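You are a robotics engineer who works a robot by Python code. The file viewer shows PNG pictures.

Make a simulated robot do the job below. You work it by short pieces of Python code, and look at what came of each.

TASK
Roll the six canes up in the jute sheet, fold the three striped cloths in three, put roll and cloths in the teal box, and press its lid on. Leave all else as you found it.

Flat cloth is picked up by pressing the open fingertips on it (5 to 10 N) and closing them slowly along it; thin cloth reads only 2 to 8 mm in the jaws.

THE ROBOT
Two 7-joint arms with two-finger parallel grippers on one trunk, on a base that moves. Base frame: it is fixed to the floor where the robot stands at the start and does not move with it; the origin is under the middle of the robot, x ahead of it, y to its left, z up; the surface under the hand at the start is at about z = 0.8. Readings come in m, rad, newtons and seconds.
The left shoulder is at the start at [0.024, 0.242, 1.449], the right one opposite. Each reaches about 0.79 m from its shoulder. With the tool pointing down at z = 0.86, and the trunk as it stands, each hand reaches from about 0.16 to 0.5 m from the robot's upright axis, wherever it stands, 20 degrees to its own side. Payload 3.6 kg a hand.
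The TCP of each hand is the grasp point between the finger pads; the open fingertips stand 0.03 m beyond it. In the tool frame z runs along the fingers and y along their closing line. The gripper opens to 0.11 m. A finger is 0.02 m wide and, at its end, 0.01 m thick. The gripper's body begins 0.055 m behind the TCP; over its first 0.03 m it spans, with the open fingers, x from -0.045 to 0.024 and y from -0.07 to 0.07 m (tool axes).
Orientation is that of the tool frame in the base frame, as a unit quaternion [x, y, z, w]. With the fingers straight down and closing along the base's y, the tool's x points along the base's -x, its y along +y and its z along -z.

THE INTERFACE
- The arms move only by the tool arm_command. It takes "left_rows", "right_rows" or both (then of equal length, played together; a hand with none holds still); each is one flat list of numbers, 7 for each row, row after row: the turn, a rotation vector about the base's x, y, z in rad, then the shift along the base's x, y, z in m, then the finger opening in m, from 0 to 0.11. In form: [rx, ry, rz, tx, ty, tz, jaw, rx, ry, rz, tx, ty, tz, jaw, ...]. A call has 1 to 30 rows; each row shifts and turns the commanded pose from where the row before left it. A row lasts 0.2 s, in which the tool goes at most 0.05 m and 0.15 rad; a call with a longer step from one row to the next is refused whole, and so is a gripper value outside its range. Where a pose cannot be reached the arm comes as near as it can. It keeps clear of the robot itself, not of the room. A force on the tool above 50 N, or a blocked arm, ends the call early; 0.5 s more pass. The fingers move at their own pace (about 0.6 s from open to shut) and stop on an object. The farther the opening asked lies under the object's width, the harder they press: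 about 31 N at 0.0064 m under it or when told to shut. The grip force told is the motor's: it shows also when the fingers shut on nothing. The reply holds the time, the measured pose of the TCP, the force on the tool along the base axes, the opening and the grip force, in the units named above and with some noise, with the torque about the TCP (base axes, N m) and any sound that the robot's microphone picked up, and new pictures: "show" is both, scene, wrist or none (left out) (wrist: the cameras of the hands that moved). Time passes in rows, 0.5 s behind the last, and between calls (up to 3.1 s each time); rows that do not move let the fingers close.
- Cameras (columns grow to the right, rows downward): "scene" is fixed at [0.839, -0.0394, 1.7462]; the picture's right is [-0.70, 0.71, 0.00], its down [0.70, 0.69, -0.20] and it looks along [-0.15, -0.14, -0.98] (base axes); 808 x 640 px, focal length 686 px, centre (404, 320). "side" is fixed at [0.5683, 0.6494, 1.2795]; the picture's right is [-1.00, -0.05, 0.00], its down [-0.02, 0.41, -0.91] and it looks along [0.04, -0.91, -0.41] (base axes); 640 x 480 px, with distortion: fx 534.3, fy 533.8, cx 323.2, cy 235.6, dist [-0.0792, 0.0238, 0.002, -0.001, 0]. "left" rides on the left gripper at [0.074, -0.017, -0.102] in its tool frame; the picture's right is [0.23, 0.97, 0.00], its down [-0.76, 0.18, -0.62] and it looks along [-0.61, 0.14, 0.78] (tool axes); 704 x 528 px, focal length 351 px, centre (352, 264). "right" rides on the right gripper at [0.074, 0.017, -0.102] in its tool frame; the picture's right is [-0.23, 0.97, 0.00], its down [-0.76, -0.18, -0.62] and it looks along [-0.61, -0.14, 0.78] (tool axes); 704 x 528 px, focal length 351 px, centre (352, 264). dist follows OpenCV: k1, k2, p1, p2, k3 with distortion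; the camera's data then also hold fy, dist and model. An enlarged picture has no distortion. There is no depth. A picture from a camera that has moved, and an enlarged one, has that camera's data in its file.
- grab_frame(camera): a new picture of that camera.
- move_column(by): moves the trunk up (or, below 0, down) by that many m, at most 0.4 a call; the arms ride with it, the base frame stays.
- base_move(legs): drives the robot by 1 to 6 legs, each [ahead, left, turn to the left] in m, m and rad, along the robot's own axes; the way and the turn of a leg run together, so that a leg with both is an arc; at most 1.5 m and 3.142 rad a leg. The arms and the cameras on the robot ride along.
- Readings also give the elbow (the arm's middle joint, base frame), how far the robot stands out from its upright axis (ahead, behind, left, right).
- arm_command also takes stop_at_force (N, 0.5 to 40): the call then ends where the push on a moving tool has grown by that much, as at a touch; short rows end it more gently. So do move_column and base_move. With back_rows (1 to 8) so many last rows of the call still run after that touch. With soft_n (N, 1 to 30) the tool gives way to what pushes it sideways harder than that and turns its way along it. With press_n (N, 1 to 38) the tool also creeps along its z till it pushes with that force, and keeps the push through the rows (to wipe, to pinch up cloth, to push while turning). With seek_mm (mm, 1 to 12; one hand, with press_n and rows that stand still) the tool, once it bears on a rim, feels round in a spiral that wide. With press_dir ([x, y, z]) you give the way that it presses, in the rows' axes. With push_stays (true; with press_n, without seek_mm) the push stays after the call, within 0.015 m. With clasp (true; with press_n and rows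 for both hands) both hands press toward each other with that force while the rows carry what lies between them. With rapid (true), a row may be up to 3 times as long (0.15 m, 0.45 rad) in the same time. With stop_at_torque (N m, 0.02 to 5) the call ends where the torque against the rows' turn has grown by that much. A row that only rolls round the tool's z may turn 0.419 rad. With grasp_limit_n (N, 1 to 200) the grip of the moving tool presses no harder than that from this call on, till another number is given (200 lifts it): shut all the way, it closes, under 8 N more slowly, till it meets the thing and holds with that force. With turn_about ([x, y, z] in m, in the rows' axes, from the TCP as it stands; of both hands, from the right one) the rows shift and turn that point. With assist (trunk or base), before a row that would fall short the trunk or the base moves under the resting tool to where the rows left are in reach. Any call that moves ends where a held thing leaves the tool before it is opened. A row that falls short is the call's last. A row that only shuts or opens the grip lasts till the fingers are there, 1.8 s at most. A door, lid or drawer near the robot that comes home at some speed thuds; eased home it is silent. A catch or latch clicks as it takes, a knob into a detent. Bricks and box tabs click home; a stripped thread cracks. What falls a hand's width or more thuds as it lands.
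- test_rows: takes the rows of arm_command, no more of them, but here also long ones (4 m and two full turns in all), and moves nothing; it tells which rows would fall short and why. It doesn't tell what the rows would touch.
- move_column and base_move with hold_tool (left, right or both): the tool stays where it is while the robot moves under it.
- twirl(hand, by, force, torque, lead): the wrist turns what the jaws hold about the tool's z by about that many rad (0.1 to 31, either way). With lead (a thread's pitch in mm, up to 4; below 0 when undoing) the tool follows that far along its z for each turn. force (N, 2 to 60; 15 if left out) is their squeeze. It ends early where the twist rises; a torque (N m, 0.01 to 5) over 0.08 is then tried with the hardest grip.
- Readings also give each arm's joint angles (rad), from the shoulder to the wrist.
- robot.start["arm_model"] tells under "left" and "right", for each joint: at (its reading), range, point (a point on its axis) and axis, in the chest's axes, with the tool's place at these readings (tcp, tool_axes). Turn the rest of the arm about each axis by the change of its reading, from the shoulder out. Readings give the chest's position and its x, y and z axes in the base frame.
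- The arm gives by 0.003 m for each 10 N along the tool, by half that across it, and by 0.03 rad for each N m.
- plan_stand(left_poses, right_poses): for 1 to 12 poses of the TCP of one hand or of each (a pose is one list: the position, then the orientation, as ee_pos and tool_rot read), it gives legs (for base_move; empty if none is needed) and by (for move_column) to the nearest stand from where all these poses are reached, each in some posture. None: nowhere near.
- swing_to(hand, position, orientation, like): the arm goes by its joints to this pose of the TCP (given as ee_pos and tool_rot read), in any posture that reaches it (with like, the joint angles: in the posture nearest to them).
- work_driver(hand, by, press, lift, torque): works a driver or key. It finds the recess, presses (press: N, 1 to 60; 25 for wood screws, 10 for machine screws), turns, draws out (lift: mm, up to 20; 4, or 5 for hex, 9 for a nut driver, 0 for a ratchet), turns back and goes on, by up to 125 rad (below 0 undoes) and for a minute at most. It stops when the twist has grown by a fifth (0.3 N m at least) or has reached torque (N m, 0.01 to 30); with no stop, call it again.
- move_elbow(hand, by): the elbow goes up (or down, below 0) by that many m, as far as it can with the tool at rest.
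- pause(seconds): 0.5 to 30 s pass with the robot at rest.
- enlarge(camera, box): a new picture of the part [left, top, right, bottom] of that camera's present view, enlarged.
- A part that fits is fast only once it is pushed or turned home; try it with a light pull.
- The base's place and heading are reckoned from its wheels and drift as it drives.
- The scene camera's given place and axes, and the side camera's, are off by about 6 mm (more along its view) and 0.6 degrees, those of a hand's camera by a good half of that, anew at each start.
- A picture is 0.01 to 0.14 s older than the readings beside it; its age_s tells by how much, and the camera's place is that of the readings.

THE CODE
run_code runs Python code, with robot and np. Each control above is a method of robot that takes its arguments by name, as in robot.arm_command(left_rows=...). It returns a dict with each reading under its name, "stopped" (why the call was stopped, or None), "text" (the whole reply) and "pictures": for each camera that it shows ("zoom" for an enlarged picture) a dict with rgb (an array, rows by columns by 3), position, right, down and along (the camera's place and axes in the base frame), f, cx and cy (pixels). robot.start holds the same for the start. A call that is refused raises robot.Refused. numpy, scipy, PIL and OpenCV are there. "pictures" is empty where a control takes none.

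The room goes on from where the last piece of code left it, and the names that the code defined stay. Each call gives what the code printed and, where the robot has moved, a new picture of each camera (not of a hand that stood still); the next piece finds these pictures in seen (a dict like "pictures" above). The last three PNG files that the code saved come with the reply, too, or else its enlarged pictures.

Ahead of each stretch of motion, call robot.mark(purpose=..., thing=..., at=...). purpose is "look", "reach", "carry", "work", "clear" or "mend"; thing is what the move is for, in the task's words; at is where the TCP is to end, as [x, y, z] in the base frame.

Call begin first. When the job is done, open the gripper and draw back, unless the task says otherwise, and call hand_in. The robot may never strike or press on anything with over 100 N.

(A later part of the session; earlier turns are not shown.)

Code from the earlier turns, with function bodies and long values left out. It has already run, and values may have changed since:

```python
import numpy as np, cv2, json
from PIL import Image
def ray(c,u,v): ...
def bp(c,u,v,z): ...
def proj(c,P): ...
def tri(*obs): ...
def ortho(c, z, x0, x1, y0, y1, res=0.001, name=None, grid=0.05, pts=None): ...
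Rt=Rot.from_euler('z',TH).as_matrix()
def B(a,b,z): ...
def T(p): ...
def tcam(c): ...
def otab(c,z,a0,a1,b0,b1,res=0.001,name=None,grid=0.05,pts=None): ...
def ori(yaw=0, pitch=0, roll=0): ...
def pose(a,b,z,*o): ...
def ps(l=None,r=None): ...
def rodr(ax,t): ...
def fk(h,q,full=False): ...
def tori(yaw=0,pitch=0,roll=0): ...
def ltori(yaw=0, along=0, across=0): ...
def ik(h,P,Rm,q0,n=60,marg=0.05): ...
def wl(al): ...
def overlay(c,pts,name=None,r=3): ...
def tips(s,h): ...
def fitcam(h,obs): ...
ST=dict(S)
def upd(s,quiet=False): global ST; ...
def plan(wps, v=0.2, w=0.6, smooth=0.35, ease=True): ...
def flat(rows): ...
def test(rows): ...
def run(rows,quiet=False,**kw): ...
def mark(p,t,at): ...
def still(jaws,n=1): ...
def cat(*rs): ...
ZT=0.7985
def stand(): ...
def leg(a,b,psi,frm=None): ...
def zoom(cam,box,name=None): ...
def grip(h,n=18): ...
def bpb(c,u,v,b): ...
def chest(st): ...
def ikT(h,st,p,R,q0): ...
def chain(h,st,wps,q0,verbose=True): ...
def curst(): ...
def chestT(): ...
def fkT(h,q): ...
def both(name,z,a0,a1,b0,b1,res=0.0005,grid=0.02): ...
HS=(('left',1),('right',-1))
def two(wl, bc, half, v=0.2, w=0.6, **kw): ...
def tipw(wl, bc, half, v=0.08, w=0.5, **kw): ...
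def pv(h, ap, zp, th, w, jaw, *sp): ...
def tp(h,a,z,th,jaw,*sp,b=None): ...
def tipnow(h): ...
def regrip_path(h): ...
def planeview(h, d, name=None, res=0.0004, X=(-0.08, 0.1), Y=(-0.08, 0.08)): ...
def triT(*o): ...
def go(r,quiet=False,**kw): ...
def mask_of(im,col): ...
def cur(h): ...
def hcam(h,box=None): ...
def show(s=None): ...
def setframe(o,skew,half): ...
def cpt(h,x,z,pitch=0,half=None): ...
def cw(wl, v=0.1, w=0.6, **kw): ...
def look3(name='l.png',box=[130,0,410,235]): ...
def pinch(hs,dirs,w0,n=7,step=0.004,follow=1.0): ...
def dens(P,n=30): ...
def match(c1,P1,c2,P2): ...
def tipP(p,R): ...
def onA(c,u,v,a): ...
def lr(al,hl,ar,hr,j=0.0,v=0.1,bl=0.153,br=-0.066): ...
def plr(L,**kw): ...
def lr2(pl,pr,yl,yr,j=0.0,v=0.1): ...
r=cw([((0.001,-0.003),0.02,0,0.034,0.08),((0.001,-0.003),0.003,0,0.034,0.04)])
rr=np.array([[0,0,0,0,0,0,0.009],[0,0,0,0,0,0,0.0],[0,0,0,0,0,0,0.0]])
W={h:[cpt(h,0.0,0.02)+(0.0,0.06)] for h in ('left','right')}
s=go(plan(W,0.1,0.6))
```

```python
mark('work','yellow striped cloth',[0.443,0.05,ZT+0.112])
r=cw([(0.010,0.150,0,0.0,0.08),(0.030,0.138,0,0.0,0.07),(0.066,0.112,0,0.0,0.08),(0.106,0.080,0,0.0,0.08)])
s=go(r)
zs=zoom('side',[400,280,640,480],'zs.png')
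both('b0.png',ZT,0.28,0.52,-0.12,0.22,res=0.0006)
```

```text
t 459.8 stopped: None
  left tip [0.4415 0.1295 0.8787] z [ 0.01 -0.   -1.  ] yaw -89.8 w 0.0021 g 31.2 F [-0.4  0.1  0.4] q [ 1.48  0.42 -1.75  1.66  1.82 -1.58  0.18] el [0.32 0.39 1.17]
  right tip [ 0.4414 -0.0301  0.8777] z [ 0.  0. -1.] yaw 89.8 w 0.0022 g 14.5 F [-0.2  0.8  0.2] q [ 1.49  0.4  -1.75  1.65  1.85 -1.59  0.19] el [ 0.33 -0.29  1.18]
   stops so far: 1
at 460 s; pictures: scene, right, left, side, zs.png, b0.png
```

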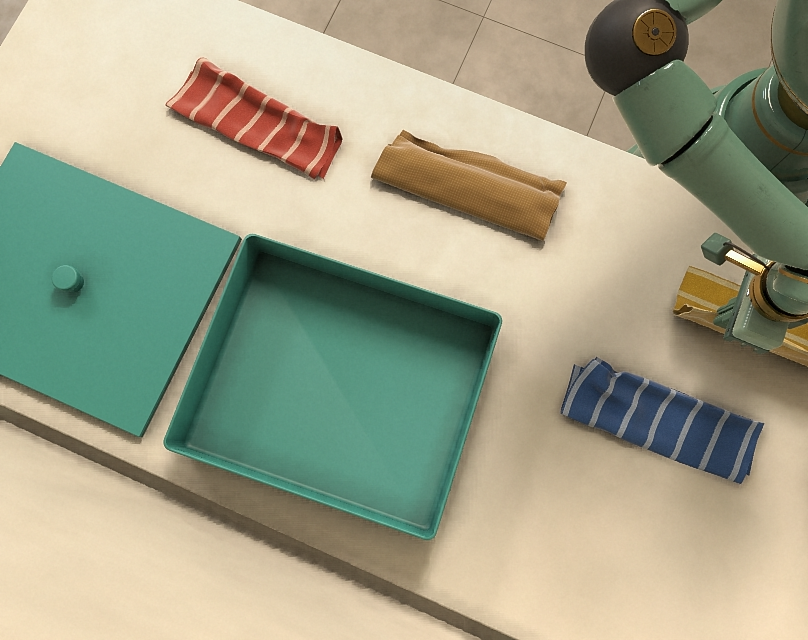

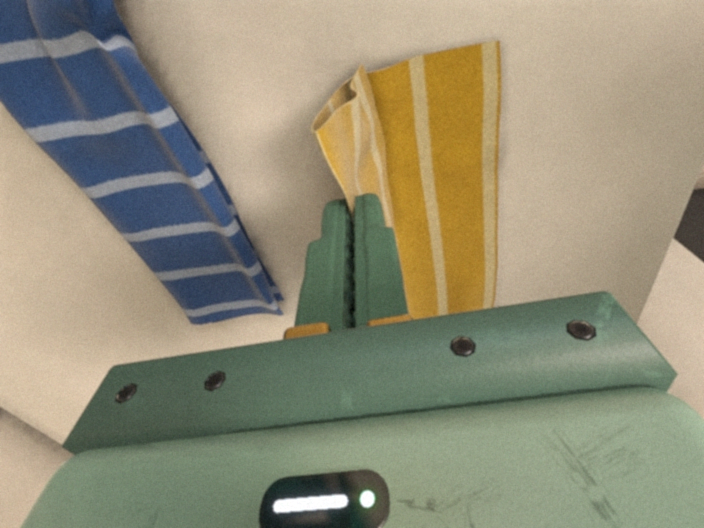

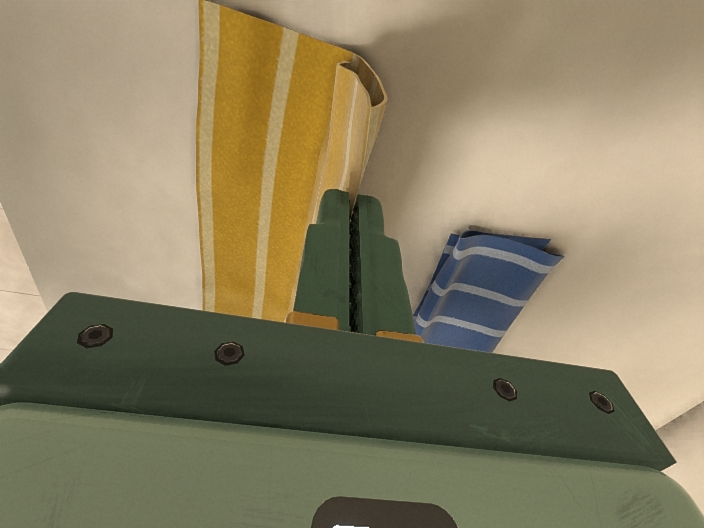

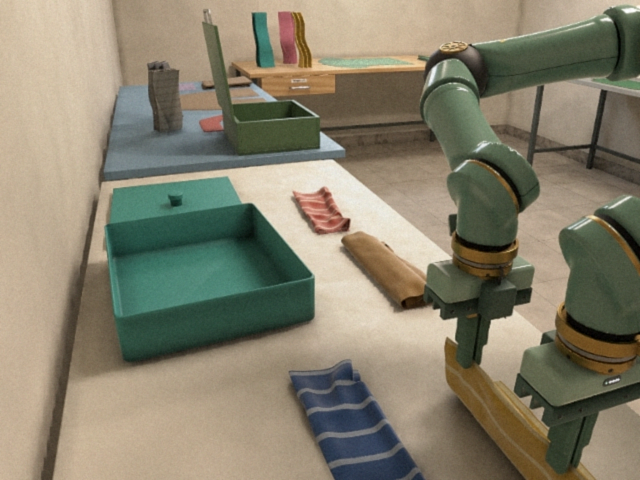

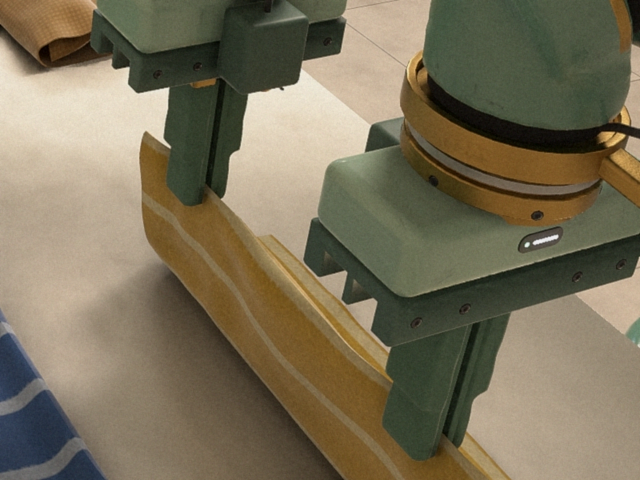

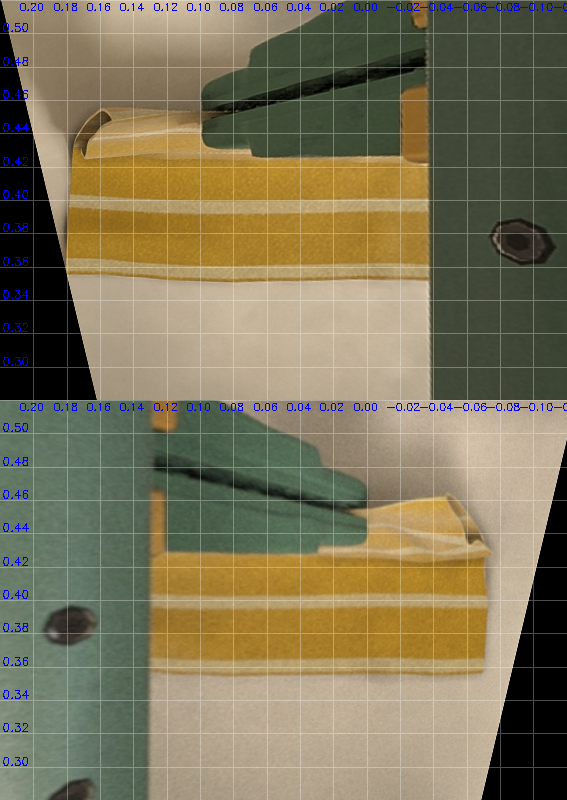

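```python
mark('work','yellow striped cloth',[0.364,0.05,ZT+0.041])
r=cw([(0.106,0.071,0,0.0,0.06),(0.083,0.064,0,0.0,0.07),(0.062,0.051,0,0.0,0.07),(0.044,0.033,0,0.0,0.07),(0.028,0.010,0,0.0,0.06)])
s=go(r)
zs=zoom('side',[400,280,640,480],'zs.png')
both('b0.png',ZT,0.28,0.52,-0.12,0.22,res=0.0006)
```

```text
t 462.5 stopped: None
  left tip [0.3623 0.1303 0.8094] z [-0.01 -0.   -1.  ] yaw -89.8 w 0.0021 g 31.3 F [-0.2  0.4  1.8] q [ 1.33  0.45 -1.85  1.83  1.58 -1.5   0.35] el [0.31 0.4  1.13]
  right tip [ 0.3628 -0.0301  0.8089] z [ 0.  0. -1.] yaw 90.2 w 0.0022 g 14.9 F [-0.1  0.8  0.2] q [ 1.34  0.43 -1.85  1.83  1.59 -1.5   0.37] el [ 0.31 -0.3   1.13]
   stops so far: 1
at 463 s; pictures: scene, right, left, side, zs.png, b0.png
```

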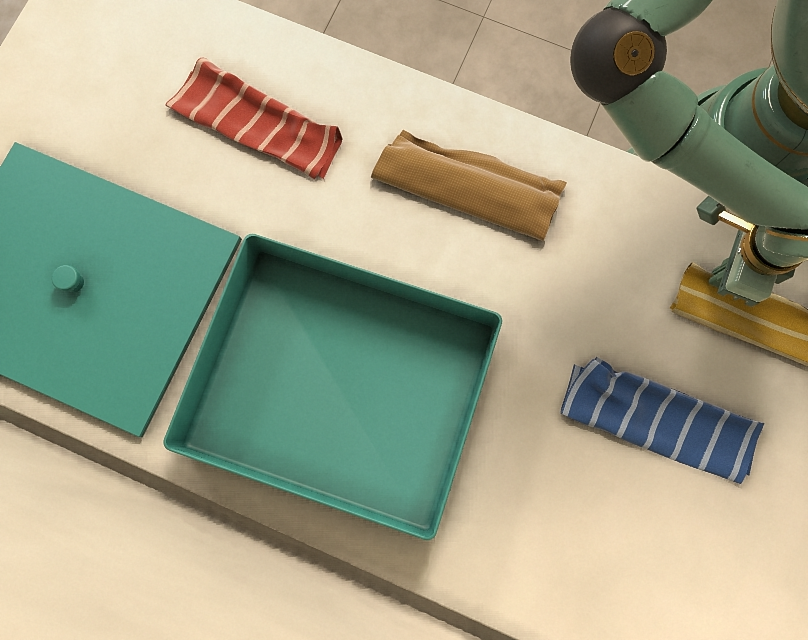

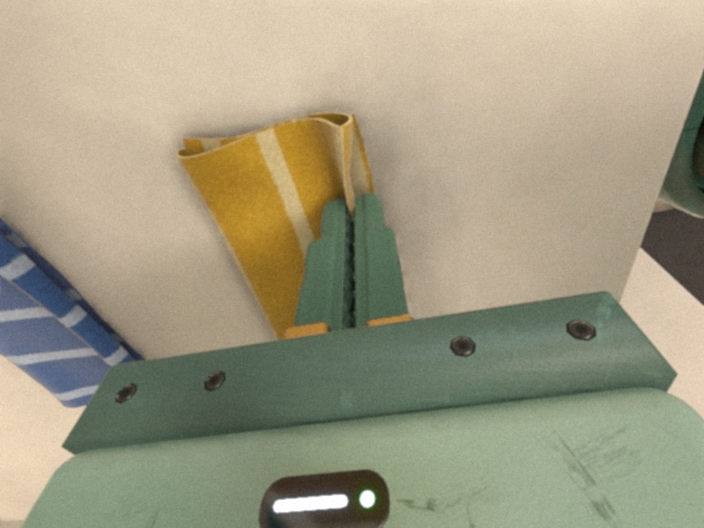

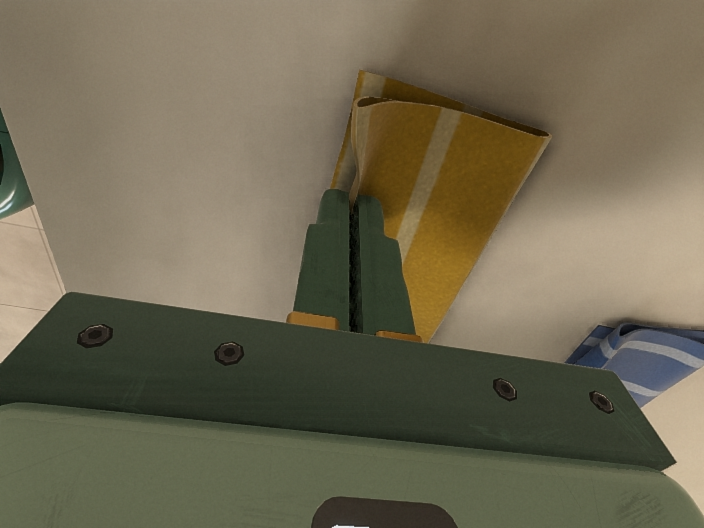

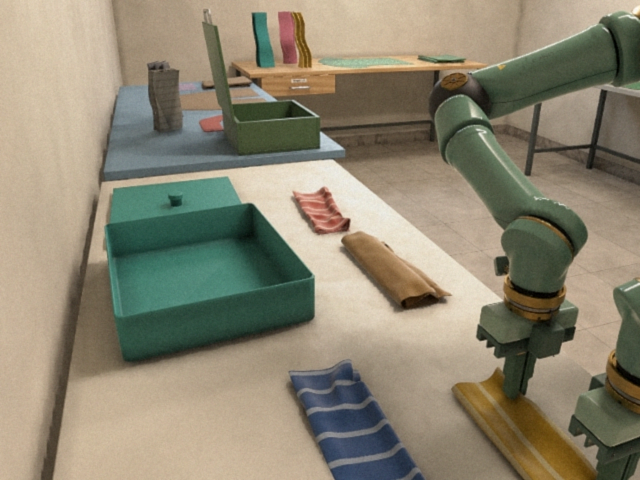

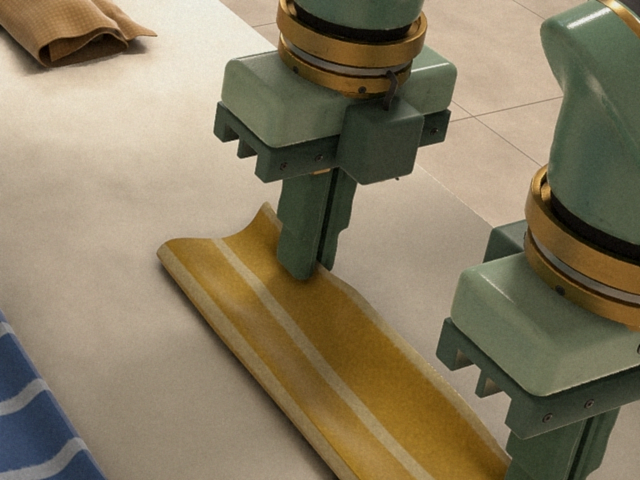

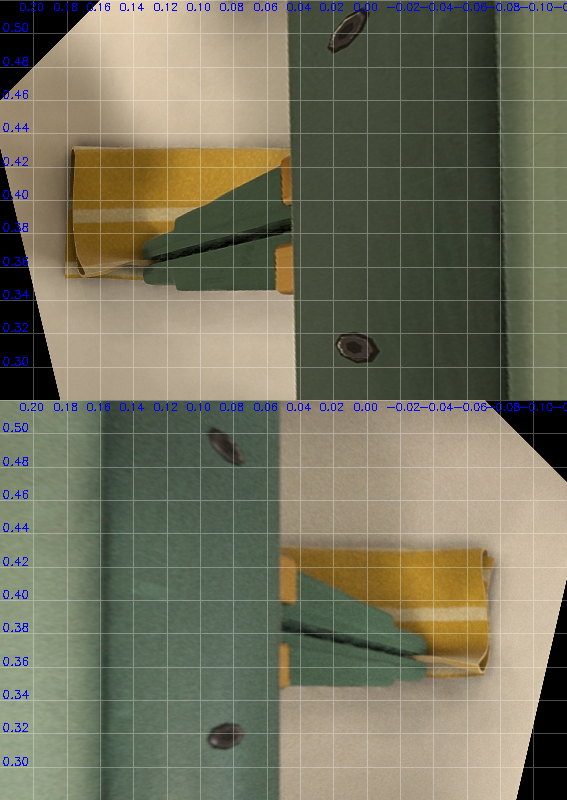

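```python
BC=np.array([0.709,-0.459]); BPS=4.8
def boxp(u,v):
    c,s_=np.cos(np.radians(BPS)),np.sin(np.radians(BPS)); return BC+np.array([c*u-s_*v,s_*u+c*v])
def hp(xy,h,yaw,along=0): 
    R=ltori(yaw,along,0); return tipP((xy[0],xy[1],h),R)
print(ltori(0,15,0).apply([0,0,1]))
st0=curst()
Q={}
for h,b in (('left',0.154),('right',-0.047)):
    o=chain(h,st0,[('turn',)+hp((0.39,b),0.04,0),('pinch',)+hp((0.39,b),0.0,0),('lift',)+hp((0.45,b),0.22,0)],ST[h+'_joint angles']); Q[h]=o[-1][0]
for zs_ in (1.16,1.12):
  for al in (0,12):
    st=(0.04,-0.49,0,zs_); print(st,al)
    for h,sg in HS:
        chain(h,st,[('start',)+hp((0.50,-0.49+sg*0.087),0.12,0),('over',)+hp(boxp(0.025,sg*0.087),0.11,BPS,al),('in',)+hp(boxp(0.025,sg*0.087),0.004,BPS,al),('red',)+hp((0.43,-0.49+sg*0.105),0.0,0)],Q[h])
```

```text
[ 0.25881905  0.         -0.96592583]
turn 0.0 [ 1.42  0.51 -1.84  1.83  1.67 -1.5   1.84] [0.32 0.42 1.16]
pinch 0.0001 [ 1.33  0.49 -1.85  1.75  1.57 -1.43  1.79] [0.31 0.41 1.13]
lift 0.0 [ 1.8   0.51 -1.72  1.76  2.2  -1.76  1.78] [0.33 0.42 1.27]
turn 0.0002 [ 1.43  0.47 -1.85  1.82  1.67 -1.49  1.87] [ 0.33 -0.31  1.16]
pinch 0.0001 [ 1.34  0.45 -1.86  1.73  1.58 -1.43  1.82] [ 0.32 -0.3   1.13]
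lift 0.0 [ 1.8   0.47 -1.72  1.75  2.2  -1.75  1.81] [ 0.34 -0.31  1.27]
(0.04, -0.49, 0, 1.16) 0
start 0.0001 [ 1.83  0.48 -1.72  1.86  2.14 -1.73  1.9 ] [ 0.41 -0.13  1.18]
over 0.0106 [ 1.7  -0.06 -1.6   0.3   2.15 -1.82  1.01] [ 0.43 -0.29  1.14]
in 0.0225 [ 1.56 -0.06 -1.83  0.3   2.19 -1.53  0.89] [ 0.43 -0.29  1.09]
red 0.0 [ 1.81  0.46 -2.13  2.05  1.72 -1.27  1.98] [ 0.42 -0.13  1.16]
start 0.0 [ 1.83  0.48 -1.73  1.86  2.14 -1.73  1.9 ] [ 0.41 -0.85  1.18]
over 0.0363 [ 1.71 -0.15 -1.67  0.3   2.17 -1.74  0.91] [ 0.43 -0.66  1.14]
in 0.0479 [ 1.64 -0.2  -2.42  0.3   2.73 -1.38  0.72] [ 0.42 -0.65  1.1 ]
red 0.0 [ 2.13  0.17 -2.52  2.05  1.75 -0.74  1.88] [ 0.42 -0.77  1.25]
(0.04, -0.49, 0, 1.16) 12
start 0.0001 [ 1.83  0.48 -1.72  1.86  2.14 -1.73  1.9 ] [ 0.41 -0.13  1.18]
over 0.0002 [ 1.69  0.18 -1.58  0.85  1.89 -1.63  1.26] [ 0.44 -0.22  1.14]
in 0.0 [ 1.52  0.1  -1.62  0.66  1.74 -1.4   1.1 ] [ 0.43 -0.25  1.08]
red 0.0 [ 1.56  0.55 -1.84  2.05  1.72 -1.58  2.03] [ 0.4  -0.11  1.1 ]
start 0.0 [ 1.83  0.48 -1.73  1.86  2.14 -1.73  1.9 ] [ 0.41 -0.85  1.18]
over 0.0001 [ 1.68 -0.13 -1.52  0.37  1.88 -1.6   0.91] [ 0.43 -0.66  1.14]
in 0.0118 [ 1.51 -0.16 -1.62  0.3   1.8  -1.34  0.79] [ 0.42 -0.65  1.09]
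red 0.0 [ 1.62  0.54 -1.9   2.05  1.72 -1.51  2.02] [ 0.4  -0.87  1.11]
(0.04, -0.49, 0, 1.12) 0
start 0.0 [ 1.95  0.5  -1.7   1.91  2.25 -1.78  1.95] [ 0.42 -0.13  1.16]
over 0.0002 [ 1.8  -0.06 -1.57  0.3   2.21 -1.94  1.07] [ 0.45 -0.3   1.12]
in 0.0062 [ 1.64 -0.06 -1.66  0.3   2.11 -1.67  0.95] [ 0.44 -0.3   1.07]
red 0.0 [ 1.78  0.55 -1.91  2.15  1.82 -1.53  2.08] [ 0.42 -0.11  1.1 ]
start 0.0 [ 1.95  0.5  -1.7   1.91  2.25 -1.78  1.95] [ 0.42 -0.85  1.16]
over 0.0261 [ 1.81 -0.16 -1.63  0.3   2.23 -1.86  0.96] [ 0.44 -0.65  1.12]
in 0.032 [ 1.71 -0.18 -2.18  0.3   2.56 -1.52  0.8 ] [ 0.44 -0.65  1.08]
red 0.0002 [ 2.31  0.16 -2.52  2.15  1.86 -0.71  1.85] [ 0.42 -0.77  1.25]
(0.04, -0.49, 0, 1.12) 12
start 0.0 [ 1.95  0.5  -1.7   1.91  2.25 -1.78  1.95] [ 0.42 -0.13  1.16]
over 0.0001 [ 1.8   0.24 -1.57  0.97  1.96 -1.73  1.35] [ 0.45 -0.2   1.12]
in 0.0 [ 1.62  0.2  -1.61  0.89  1.78 -1.51  1.25] [ 0.44 -0.21  1.06]
red 0.0 [ 1.68  0.57 -1.81  2.15  1.83 -1.64  2.1 ] [ 0.41 -0.1   1.08]
start 0.0 [ 1.95  0.5  -1.7   1.91  2.25 -1.78  1.95] [ 0.42 -0.85  1.16]
over 0.0 [ 1.78 -0.01 -1.52  0.64  1.94 -1.71  1.09] [ 0.45 -0.7   1.12]
in 0.0001 [ 1.61 -0.08 -1.57  0.49  1.8  -1.47  0.94] [ 0.44 -0.68  1.06]
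red 0.0 [ 1.69  0.57 -1.82  2.15  1.83 -1.63  2.1 ] [ 0.41 -0.88  1.08]
at 463 s; pictures: none, as the robot has not moved
```

```python
mark('clear','yellow striped cloth',[0.39,0.054,ZT+0.075])
W={h:[cpt(h,0.028,0.010)+(0.016,0.05),cpt(h,0.010,0.012)+(0.016,0.04),cpt(h,0.004,0.04,0,0.088)+(0.02,0.08)] for h in ('left','right')}
W['left']+= [hp((0.365,0.158),0.05,-70)+(0.03,0.1),hp((0.39,0.156),0.045,0)+(0.032,0.1)]
W['right']+=[hp((0.365,-0.05),0.05,70)+(0.03,0.1),hp((0.39,-0.048),0.045,0)+(0.032,0.1)]
s=go(plan(W,0.1,0.7))
zs=zoom('side',[400,280,640,480],'zs.png')
both('b0.png',ZT+0.003,0.3,0.5,-0.12,0.22,res=0.0005)
```

```text
t 466.9 stopped: None
  left tip [0.39   0.1562 0.8426] z [-0.    0.01 -1.  ] yaw -0.1 w 0.0311 g 0.0 F [-0.5 -0.4  0.4] q [ 1.44  0.52 -1.86  1.84  1.69 -1.48  1.83] el [0.31 0.42 1.16]
  right tip [ 0.3903 -0.048   0.8427] z [-0. -0. -1.] yaw -0.1 w 0.0318 g 0.1 F [-0.3  0.8 -0.1] q [ 1.47  0.48 -1.87  1.83  1.7  -1.48  1.86] el [ 0.32 -0.31  1.17]
   stops so far: 1
at 467 s; pictures: scene, right, left, side, zs.png, b0.png
```

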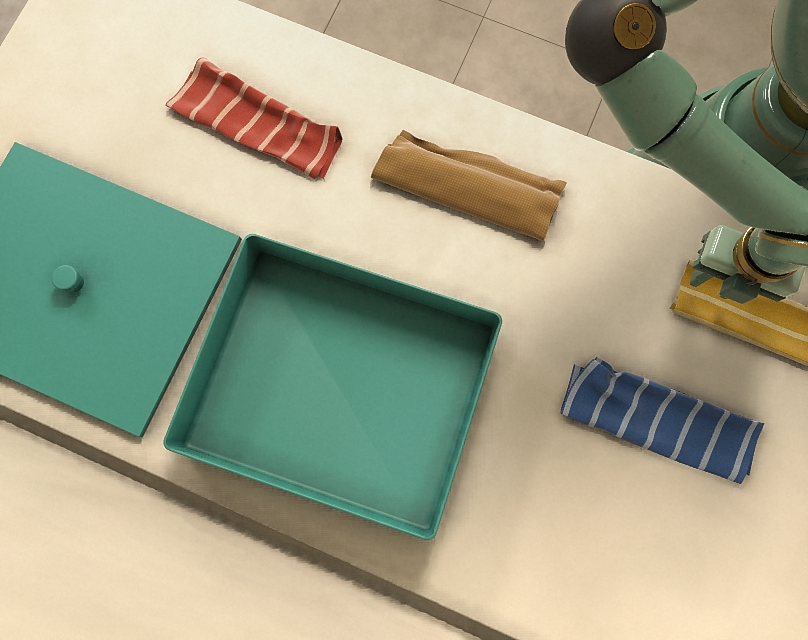

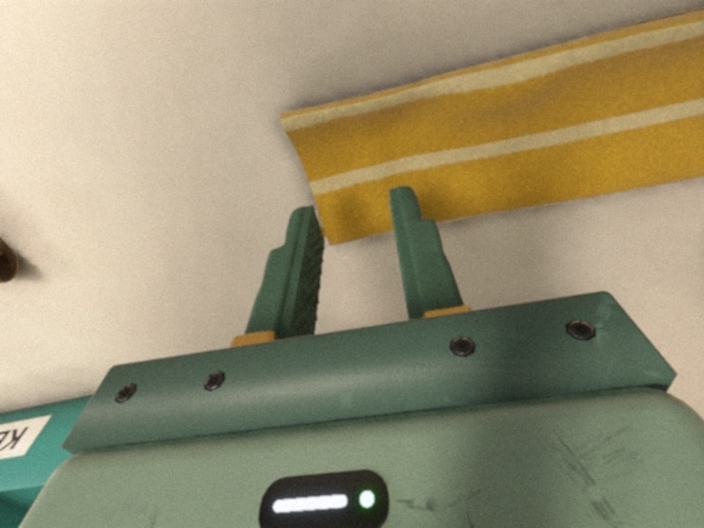

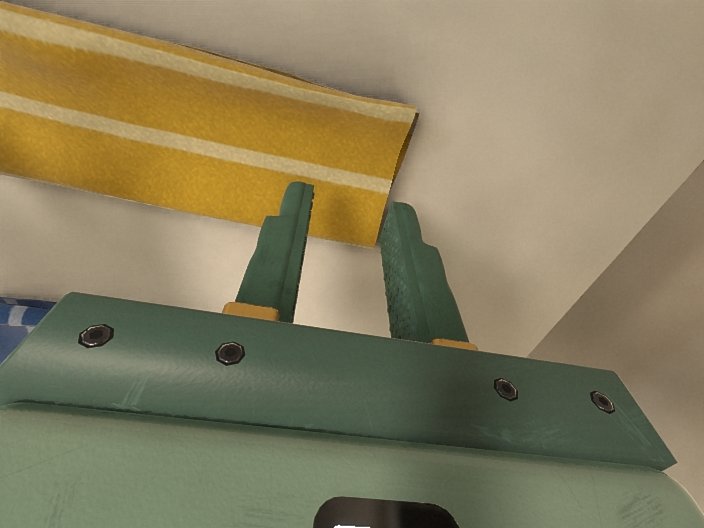

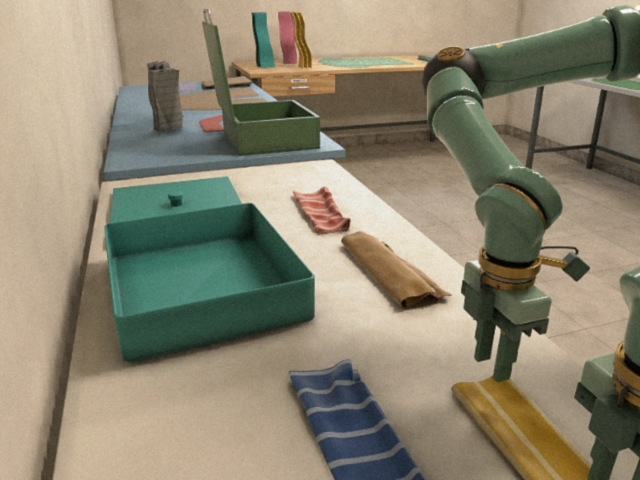

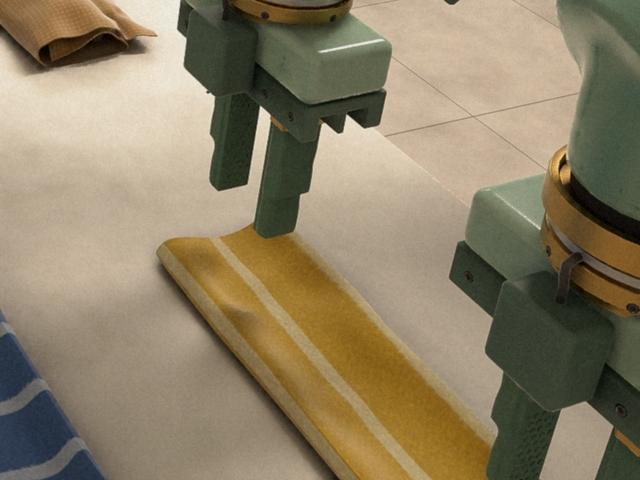

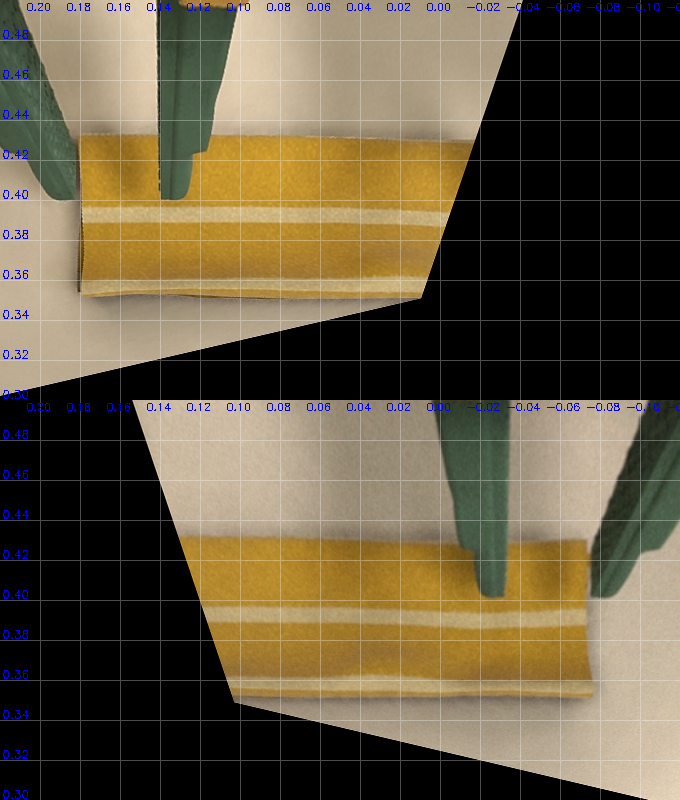

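```python
mark('reach','yellow striped cloth',[0.39,0.053,ZT+0.033])
r=plan({'left':[hp((0.39,0.155),0.015,0)+(0.032,0.07),hp((0.39,0.155),0.006,0)+(0.032,0.04)],'right':[hp((0.39,-0.049),0.015,0)+(0.032,0.07),hp((0.39,-0.049),0.005,0)+(0.032,0.04)]})
s=go(r,quiet=True)
s=run(still({'left':0.032,'right':0.032},4),press_n=8)
print(T(s['left_torque']),T(s['right_torque']))
s=pinch(['left','right'],{'left':[0,-1,0],'right':[0,1,0]},0.032,n=8,follow=1.0)
c=hcam('left',[220,60,500,270]); Image.fromarray(c['rgb']).save('l.png')
c=hcam('right',[210,60,490,270]); Image.fromarray(c['rgb']).save('r.png')
zs=zoom('side',[420,320,640,480],'zs.png')
```

```text
t 469.6 stopped: None
  left tip [0.3902 0.1544 0.8   ] z [ 0.  0. -1.] yaw -0.2 w 0.0312 g 0.2 F [0.1 0.2 8. ] q [ 1.35  0.49 -1.87  1.74  1.58 -1.42  1.77] el [0.3  0.41 1.14]
  right tip [ 0.39   -0.0489  0.7989] z [-0. -0. -1.] yaw -0.0 w 0.0318 g 0.0 F [-0.3 -0.1  9. ] q [ 1.37  0.45 -1.88  1.73  1.6  -1.41  1.81] el [ 0.31 -0.31  1.14]
   stops so far: 1
[ 0.22684959 -0.02322209 -0.03      ] [-0.20180172 -0.05075497  0.03      ]
t 471.4 stopped: None
  left tip [0.3895 0.1412 0.8001] z [ 0.    0.01 -1.  ] yaw -0.1 w 0.0026 g 7.2 F [0.2 1.3 7.8] q [ 1.35  0.44 -1.87  1.72  1.59 -1.43  1.8 ] el [0.31 0.4  1.14]
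  right tip [ 0.3903 -0.0352  0.799 ] z [ 0. -0. -1.] yaw -0.1 w 0.0039 g 31.2 F [ 0.4 -1.   8.8] q [ 1.37  0.41 -1.88  1.71  1.61 -1.42  1.83] el [ 0.32 -0.29  1.14]
   stops so far: 1
at 471 s; pictures: scene, right, left, side, l.png, r.png, zs.png
```

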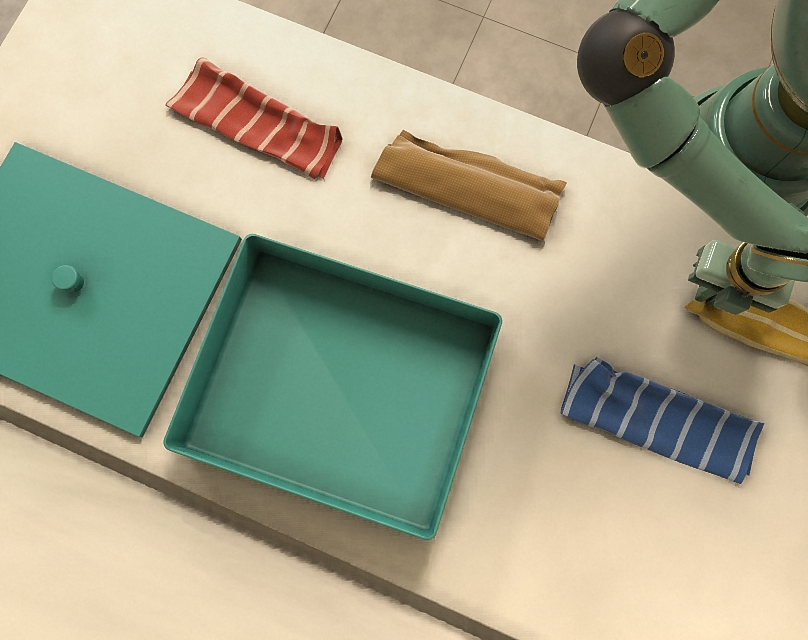

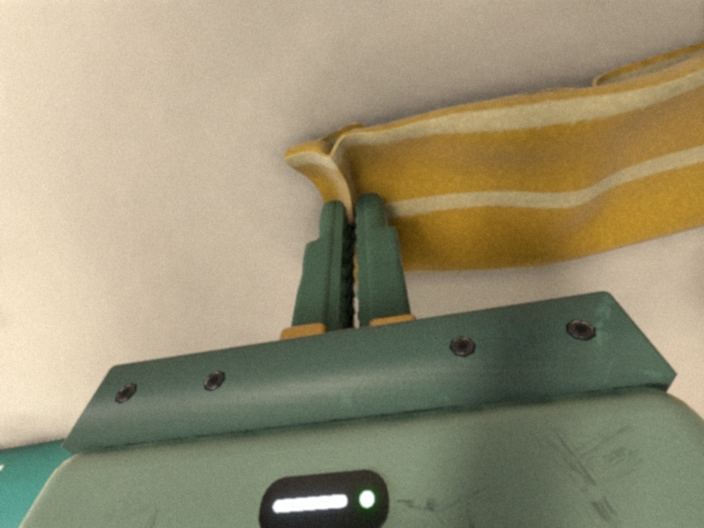

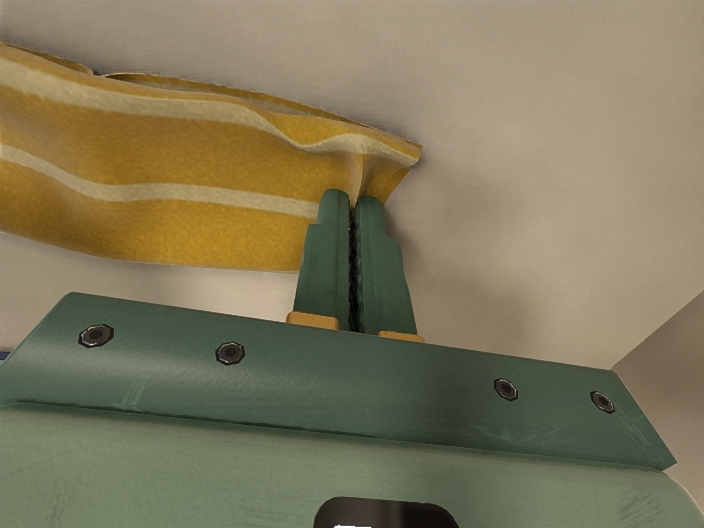

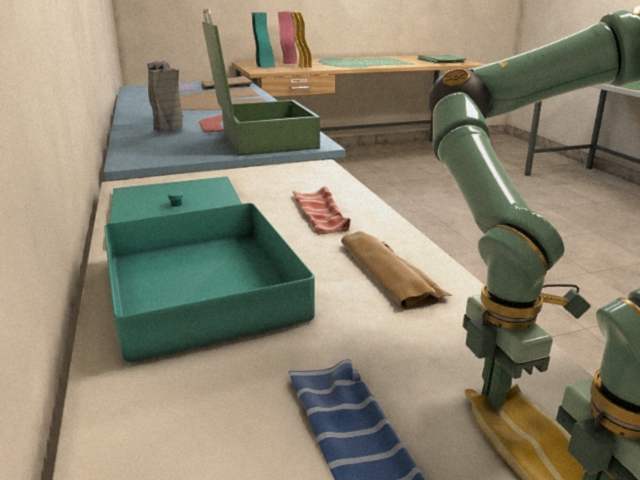

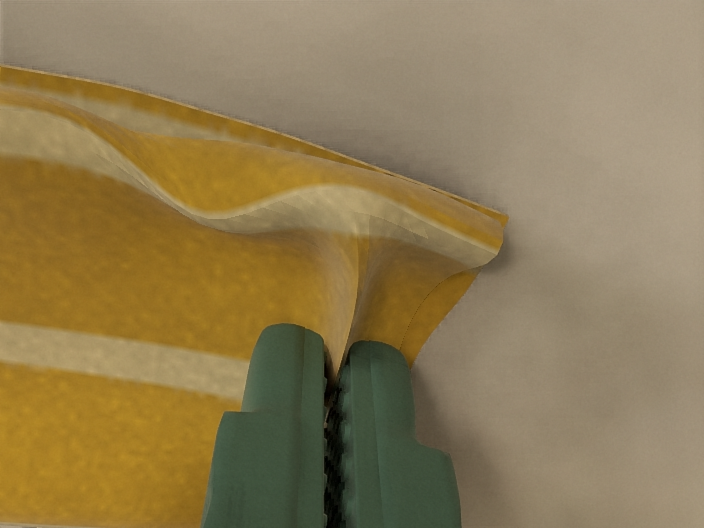

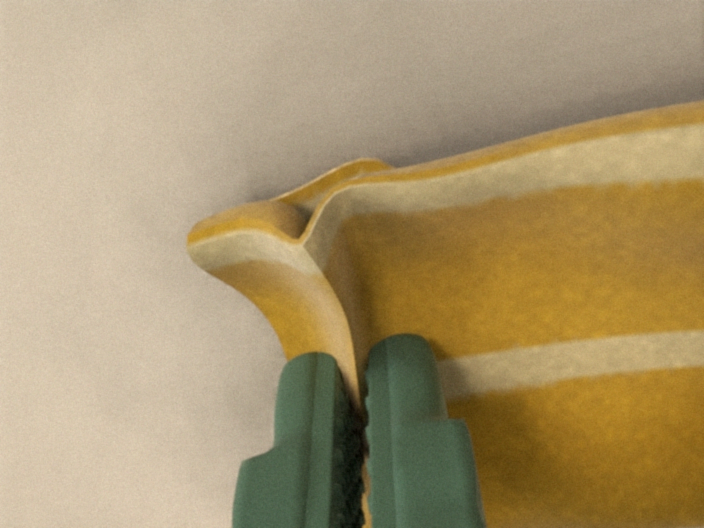

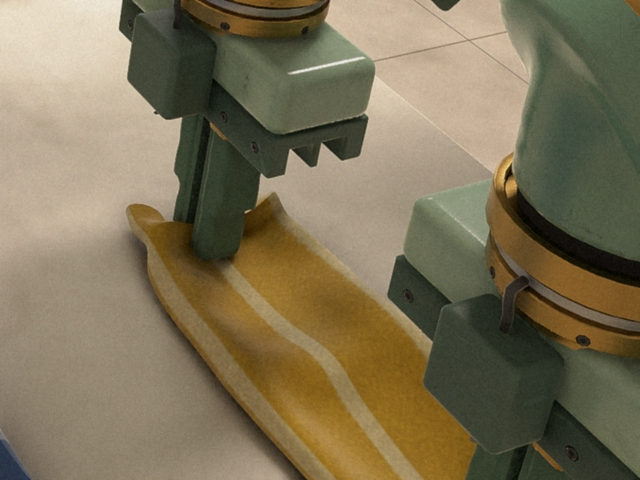

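```python
mark('mend','yellow striped cloth',[0.39,0.053,ZT+0.033])
def unpinch(hs,dirs,w1,n=6,step=0.005,follow=1.0,w0=0.004):
    rows={}
    for h in hs:
        R=[]; w=w0; ws=list(np.linspace(0.012,w1,max(2,int(round((w1-0.012)/step))+1)))
        for w2 in ws:
            d=-Rt@(np.array(dirs[h],float)*(w2-w)/2*follow); R.append([0,0,0,*d,w2]); w=w2
        rows[h]=np.array(R)
    return run(rows,press_n=n)
DIRS={'left':[0,-1,0],'right':[0,1,0]}
s=unpinch(['left','right'],DIRS,0.032,n=8)
print(T(s['left_torque']),T(s['right_torque']))
both('b0.png',ZT+0.003,0.3,0.5,-0.12,0.22,res=0.0005)
zs=zoom('side',[420,320,640,480],'zs.png')
```

```text
t 472.8 stopped: None
  left tip [0.3894 0.1534 0.8001] z [ 0. -0. -1.] yaw -0.1 w 0.0321 g 0.1 F [-0.2 -2.   6. ] q [ 1.35  0.49 -1.87  1.75  1.58 -1.42  1.78] el [0.3  0.41 1.14]
  right tip [ 0.3901 -0.0473  0.799 ] z [ 0.  0. -1.] yaw -0.0 w 0.0313 g 0.2 F [0.  3.1 7.1] q [ 1.37  0.45 -1.88  1.74  1.6  -1.41  1.81] el [ 0.31 -0.31  1.14]
   stops so far: 1
[ 0.07103631 -0.03812928 -0.01      ] [-0.14075417 -0.03143667  0.02      ]
at 473 s; pictures: scene, right, left, side, b0.png, zs.png
```

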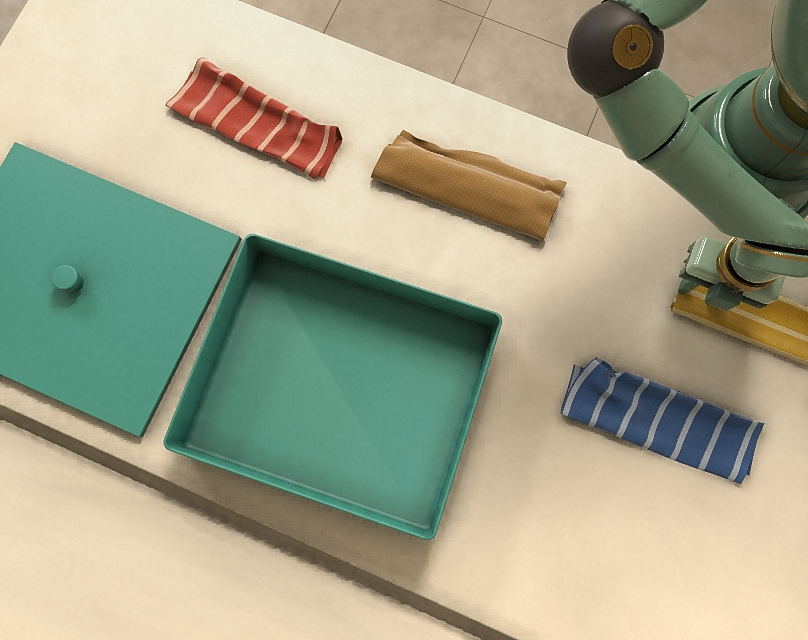

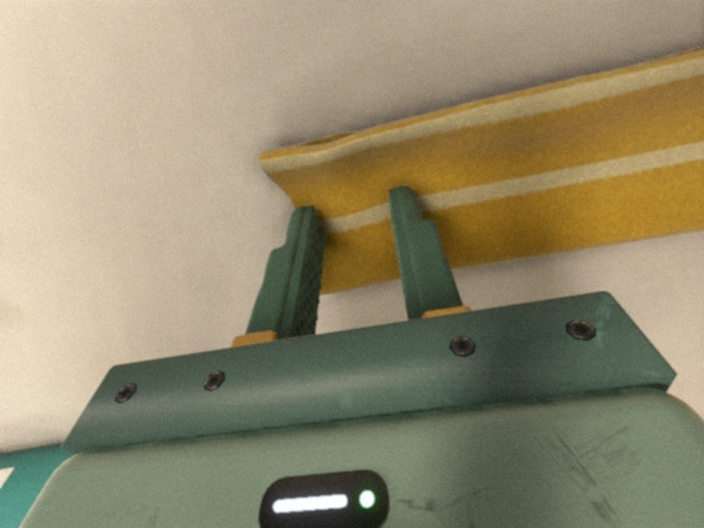

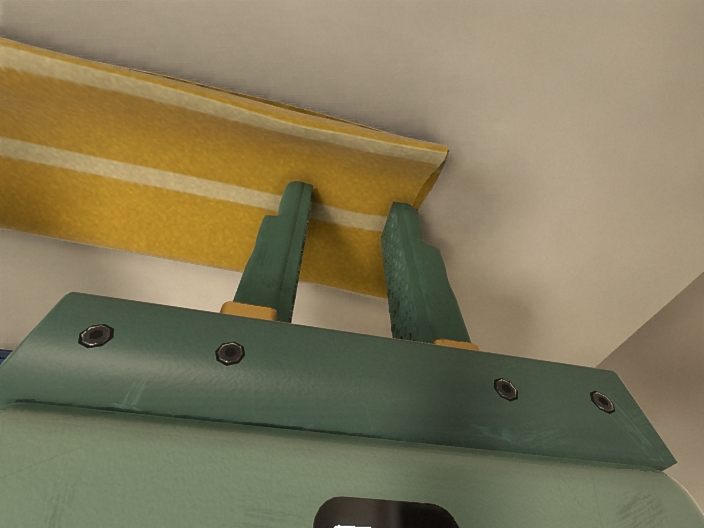

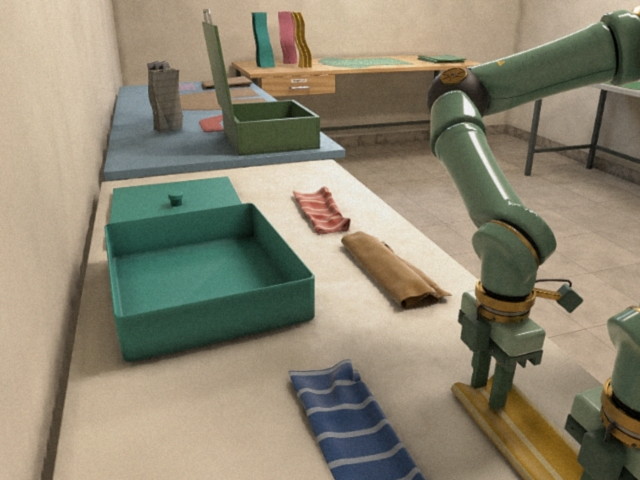

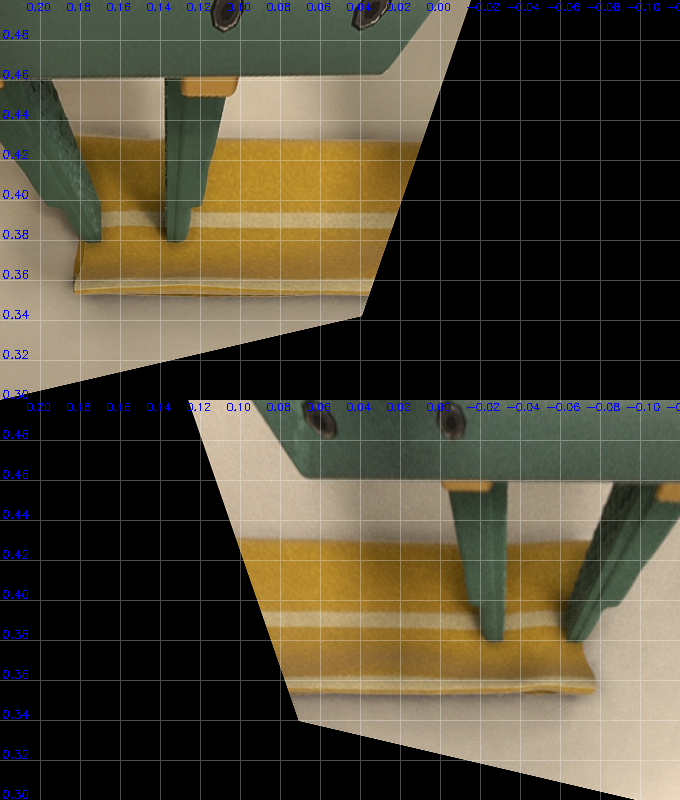

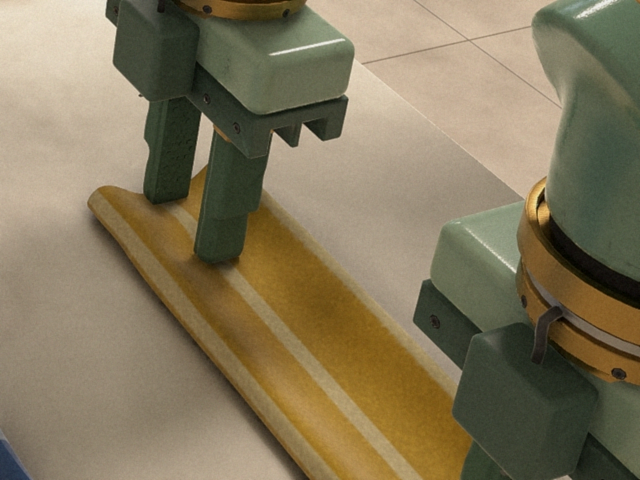

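```python
def lever(s,h):
    R=cur(h)[1]; F=T(s[h+'_wrist_force']); M=T(s[h+'_torque'])-M0[h]; x=-R.apply([1,0,0]); y=R.apply([0,1,0])
    return (M@x-0.03*(F@y))/max(F[2],1)
M0={'left':np.zeros(3),'right':np.zeros(3)}
def tilt(d,jaw,n=8,k=3):
    rows={}
    for h,deg in d.items():
        x=-cur(h)[1].apply([1,0,0]); x[2]=0; x/=np.linalg.norm(x); rv=x*np.radians(deg); sh=np.cross(rv,[0,0,0.03])
        rows[h]=np.array([[*(Rt@rv),*(Rt@sh),jaw]]+[[0,0,0,0,0,0,jaw]]*k)
    s=run(rows,press_n=n,quiet=True)
    for h in d: print(h,'lever %.4f'%lever(s,h),T(s[h+'_wrist_force']).round(1),T(s[h+'_torque']).round(3),cur(h)[1].apply([0,0,1]).round(4),(cur(h)[0]+cur(h)[1].apply([0,0,0.03])).round(4))
    return s
s=tilt({'left':0.6,'right':-0.6},0.032)
```

```text
left lever 0.0201 [ 0.  -2.7  9.2] [ 0.106  0.024 -0.02 ] [ 0.0011  0.0059 -1.    ] [0.3895 0.1534 0.7998]
right lever -0.0219 [0.1 3.2 8.7] [-0.096 -0.027  0.01 ] [ 0.0012 -0.0043 -1.    ] [ 0.3901 -0.0473  0.7988]
at 474 s; pictures: scene, side
```

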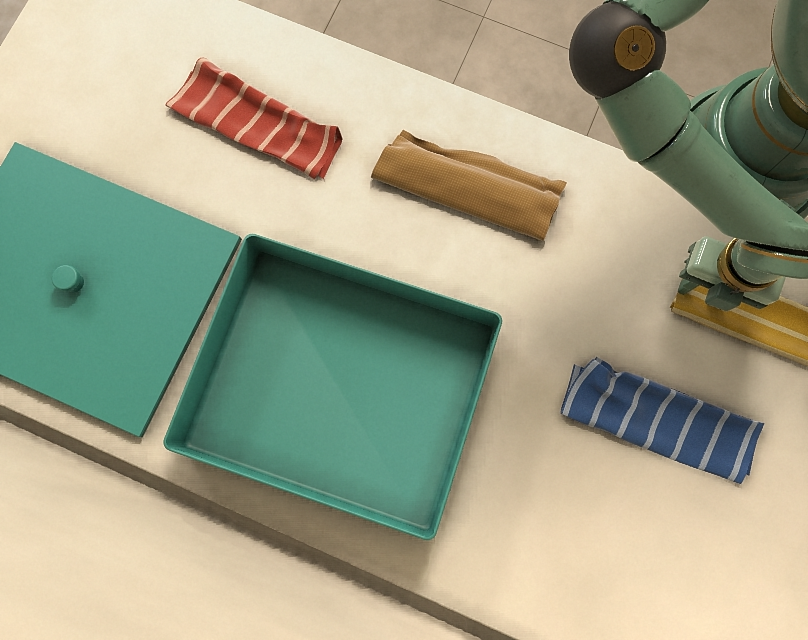

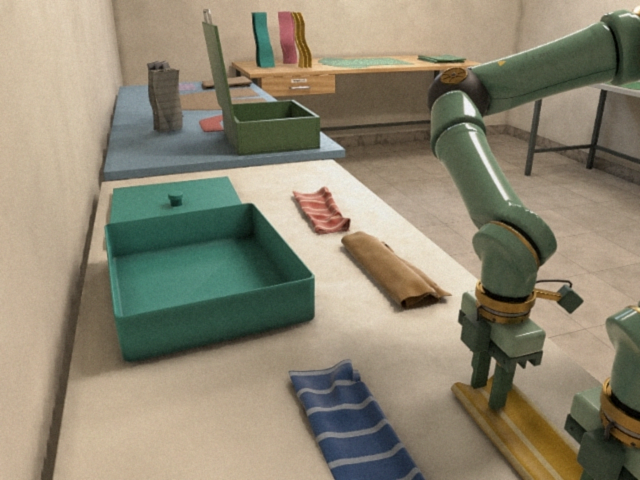

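```python
s=tilt({'left':0.6,'right':-0.7},0.032)
```

```text
left lever 0.0171 [-0.1 -2.2  8.7] [ 0.087  0.031 -0.02 ] [ 0.0049  0.0154 -0.9999] [0.3897 0.1534 0.7999]
right lever -0.0130 [0.  2.2 7.9] [-0.039 -0.017  0.02 ] [ 0.0014 -0.0145 -0.9999] [ 0.3901 -0.0473  0.7987]
at 475 s; pictures: scene, side
```

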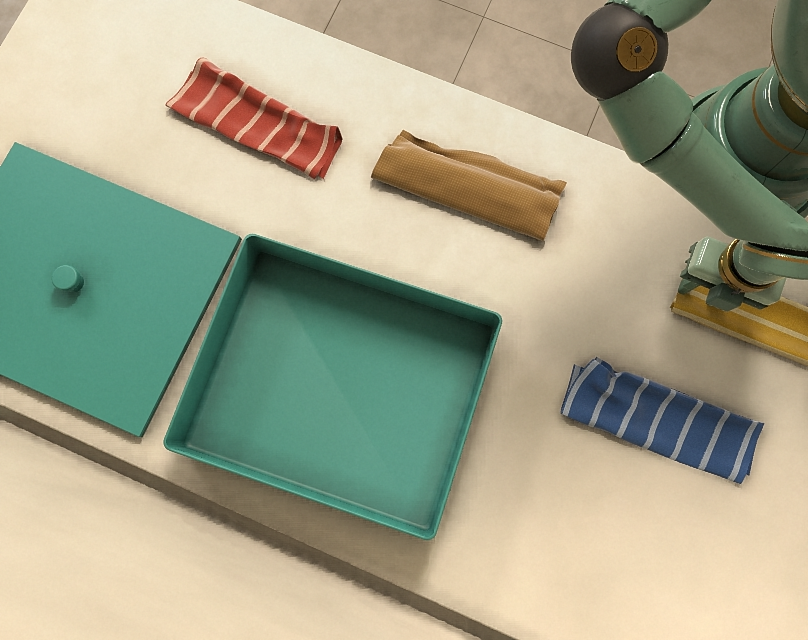

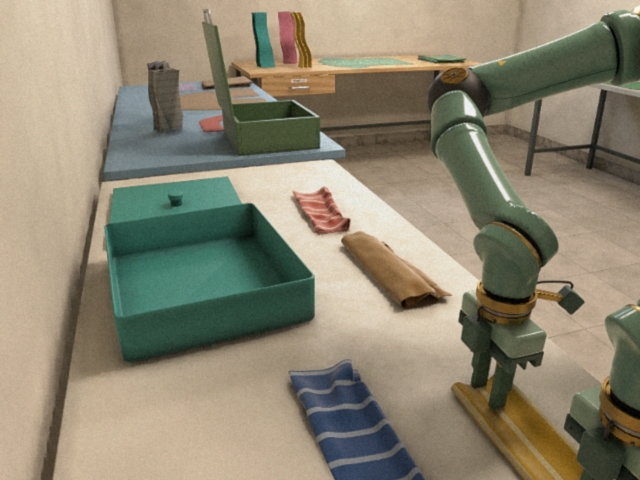

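```python
s=tilt({'left':0.7,'right':-0.5},0.032)
```

```text
left lever -0.0021 [-0.3 -1.5  7. ] [-0.055  0.053 -0.03 ] [-0.0011  0.0267 -0.9996] [0.3897 0.1534 0.8   ]
right lever -0.0072 [0.2 1.6 7.8] [-0.013 -0.006  0.03 ] [-5.000e-04 -2.430e-02 -9.997e-01] [ 0.39   -0.0474  0.7989]
at 476 s; pictures: scene, side
```

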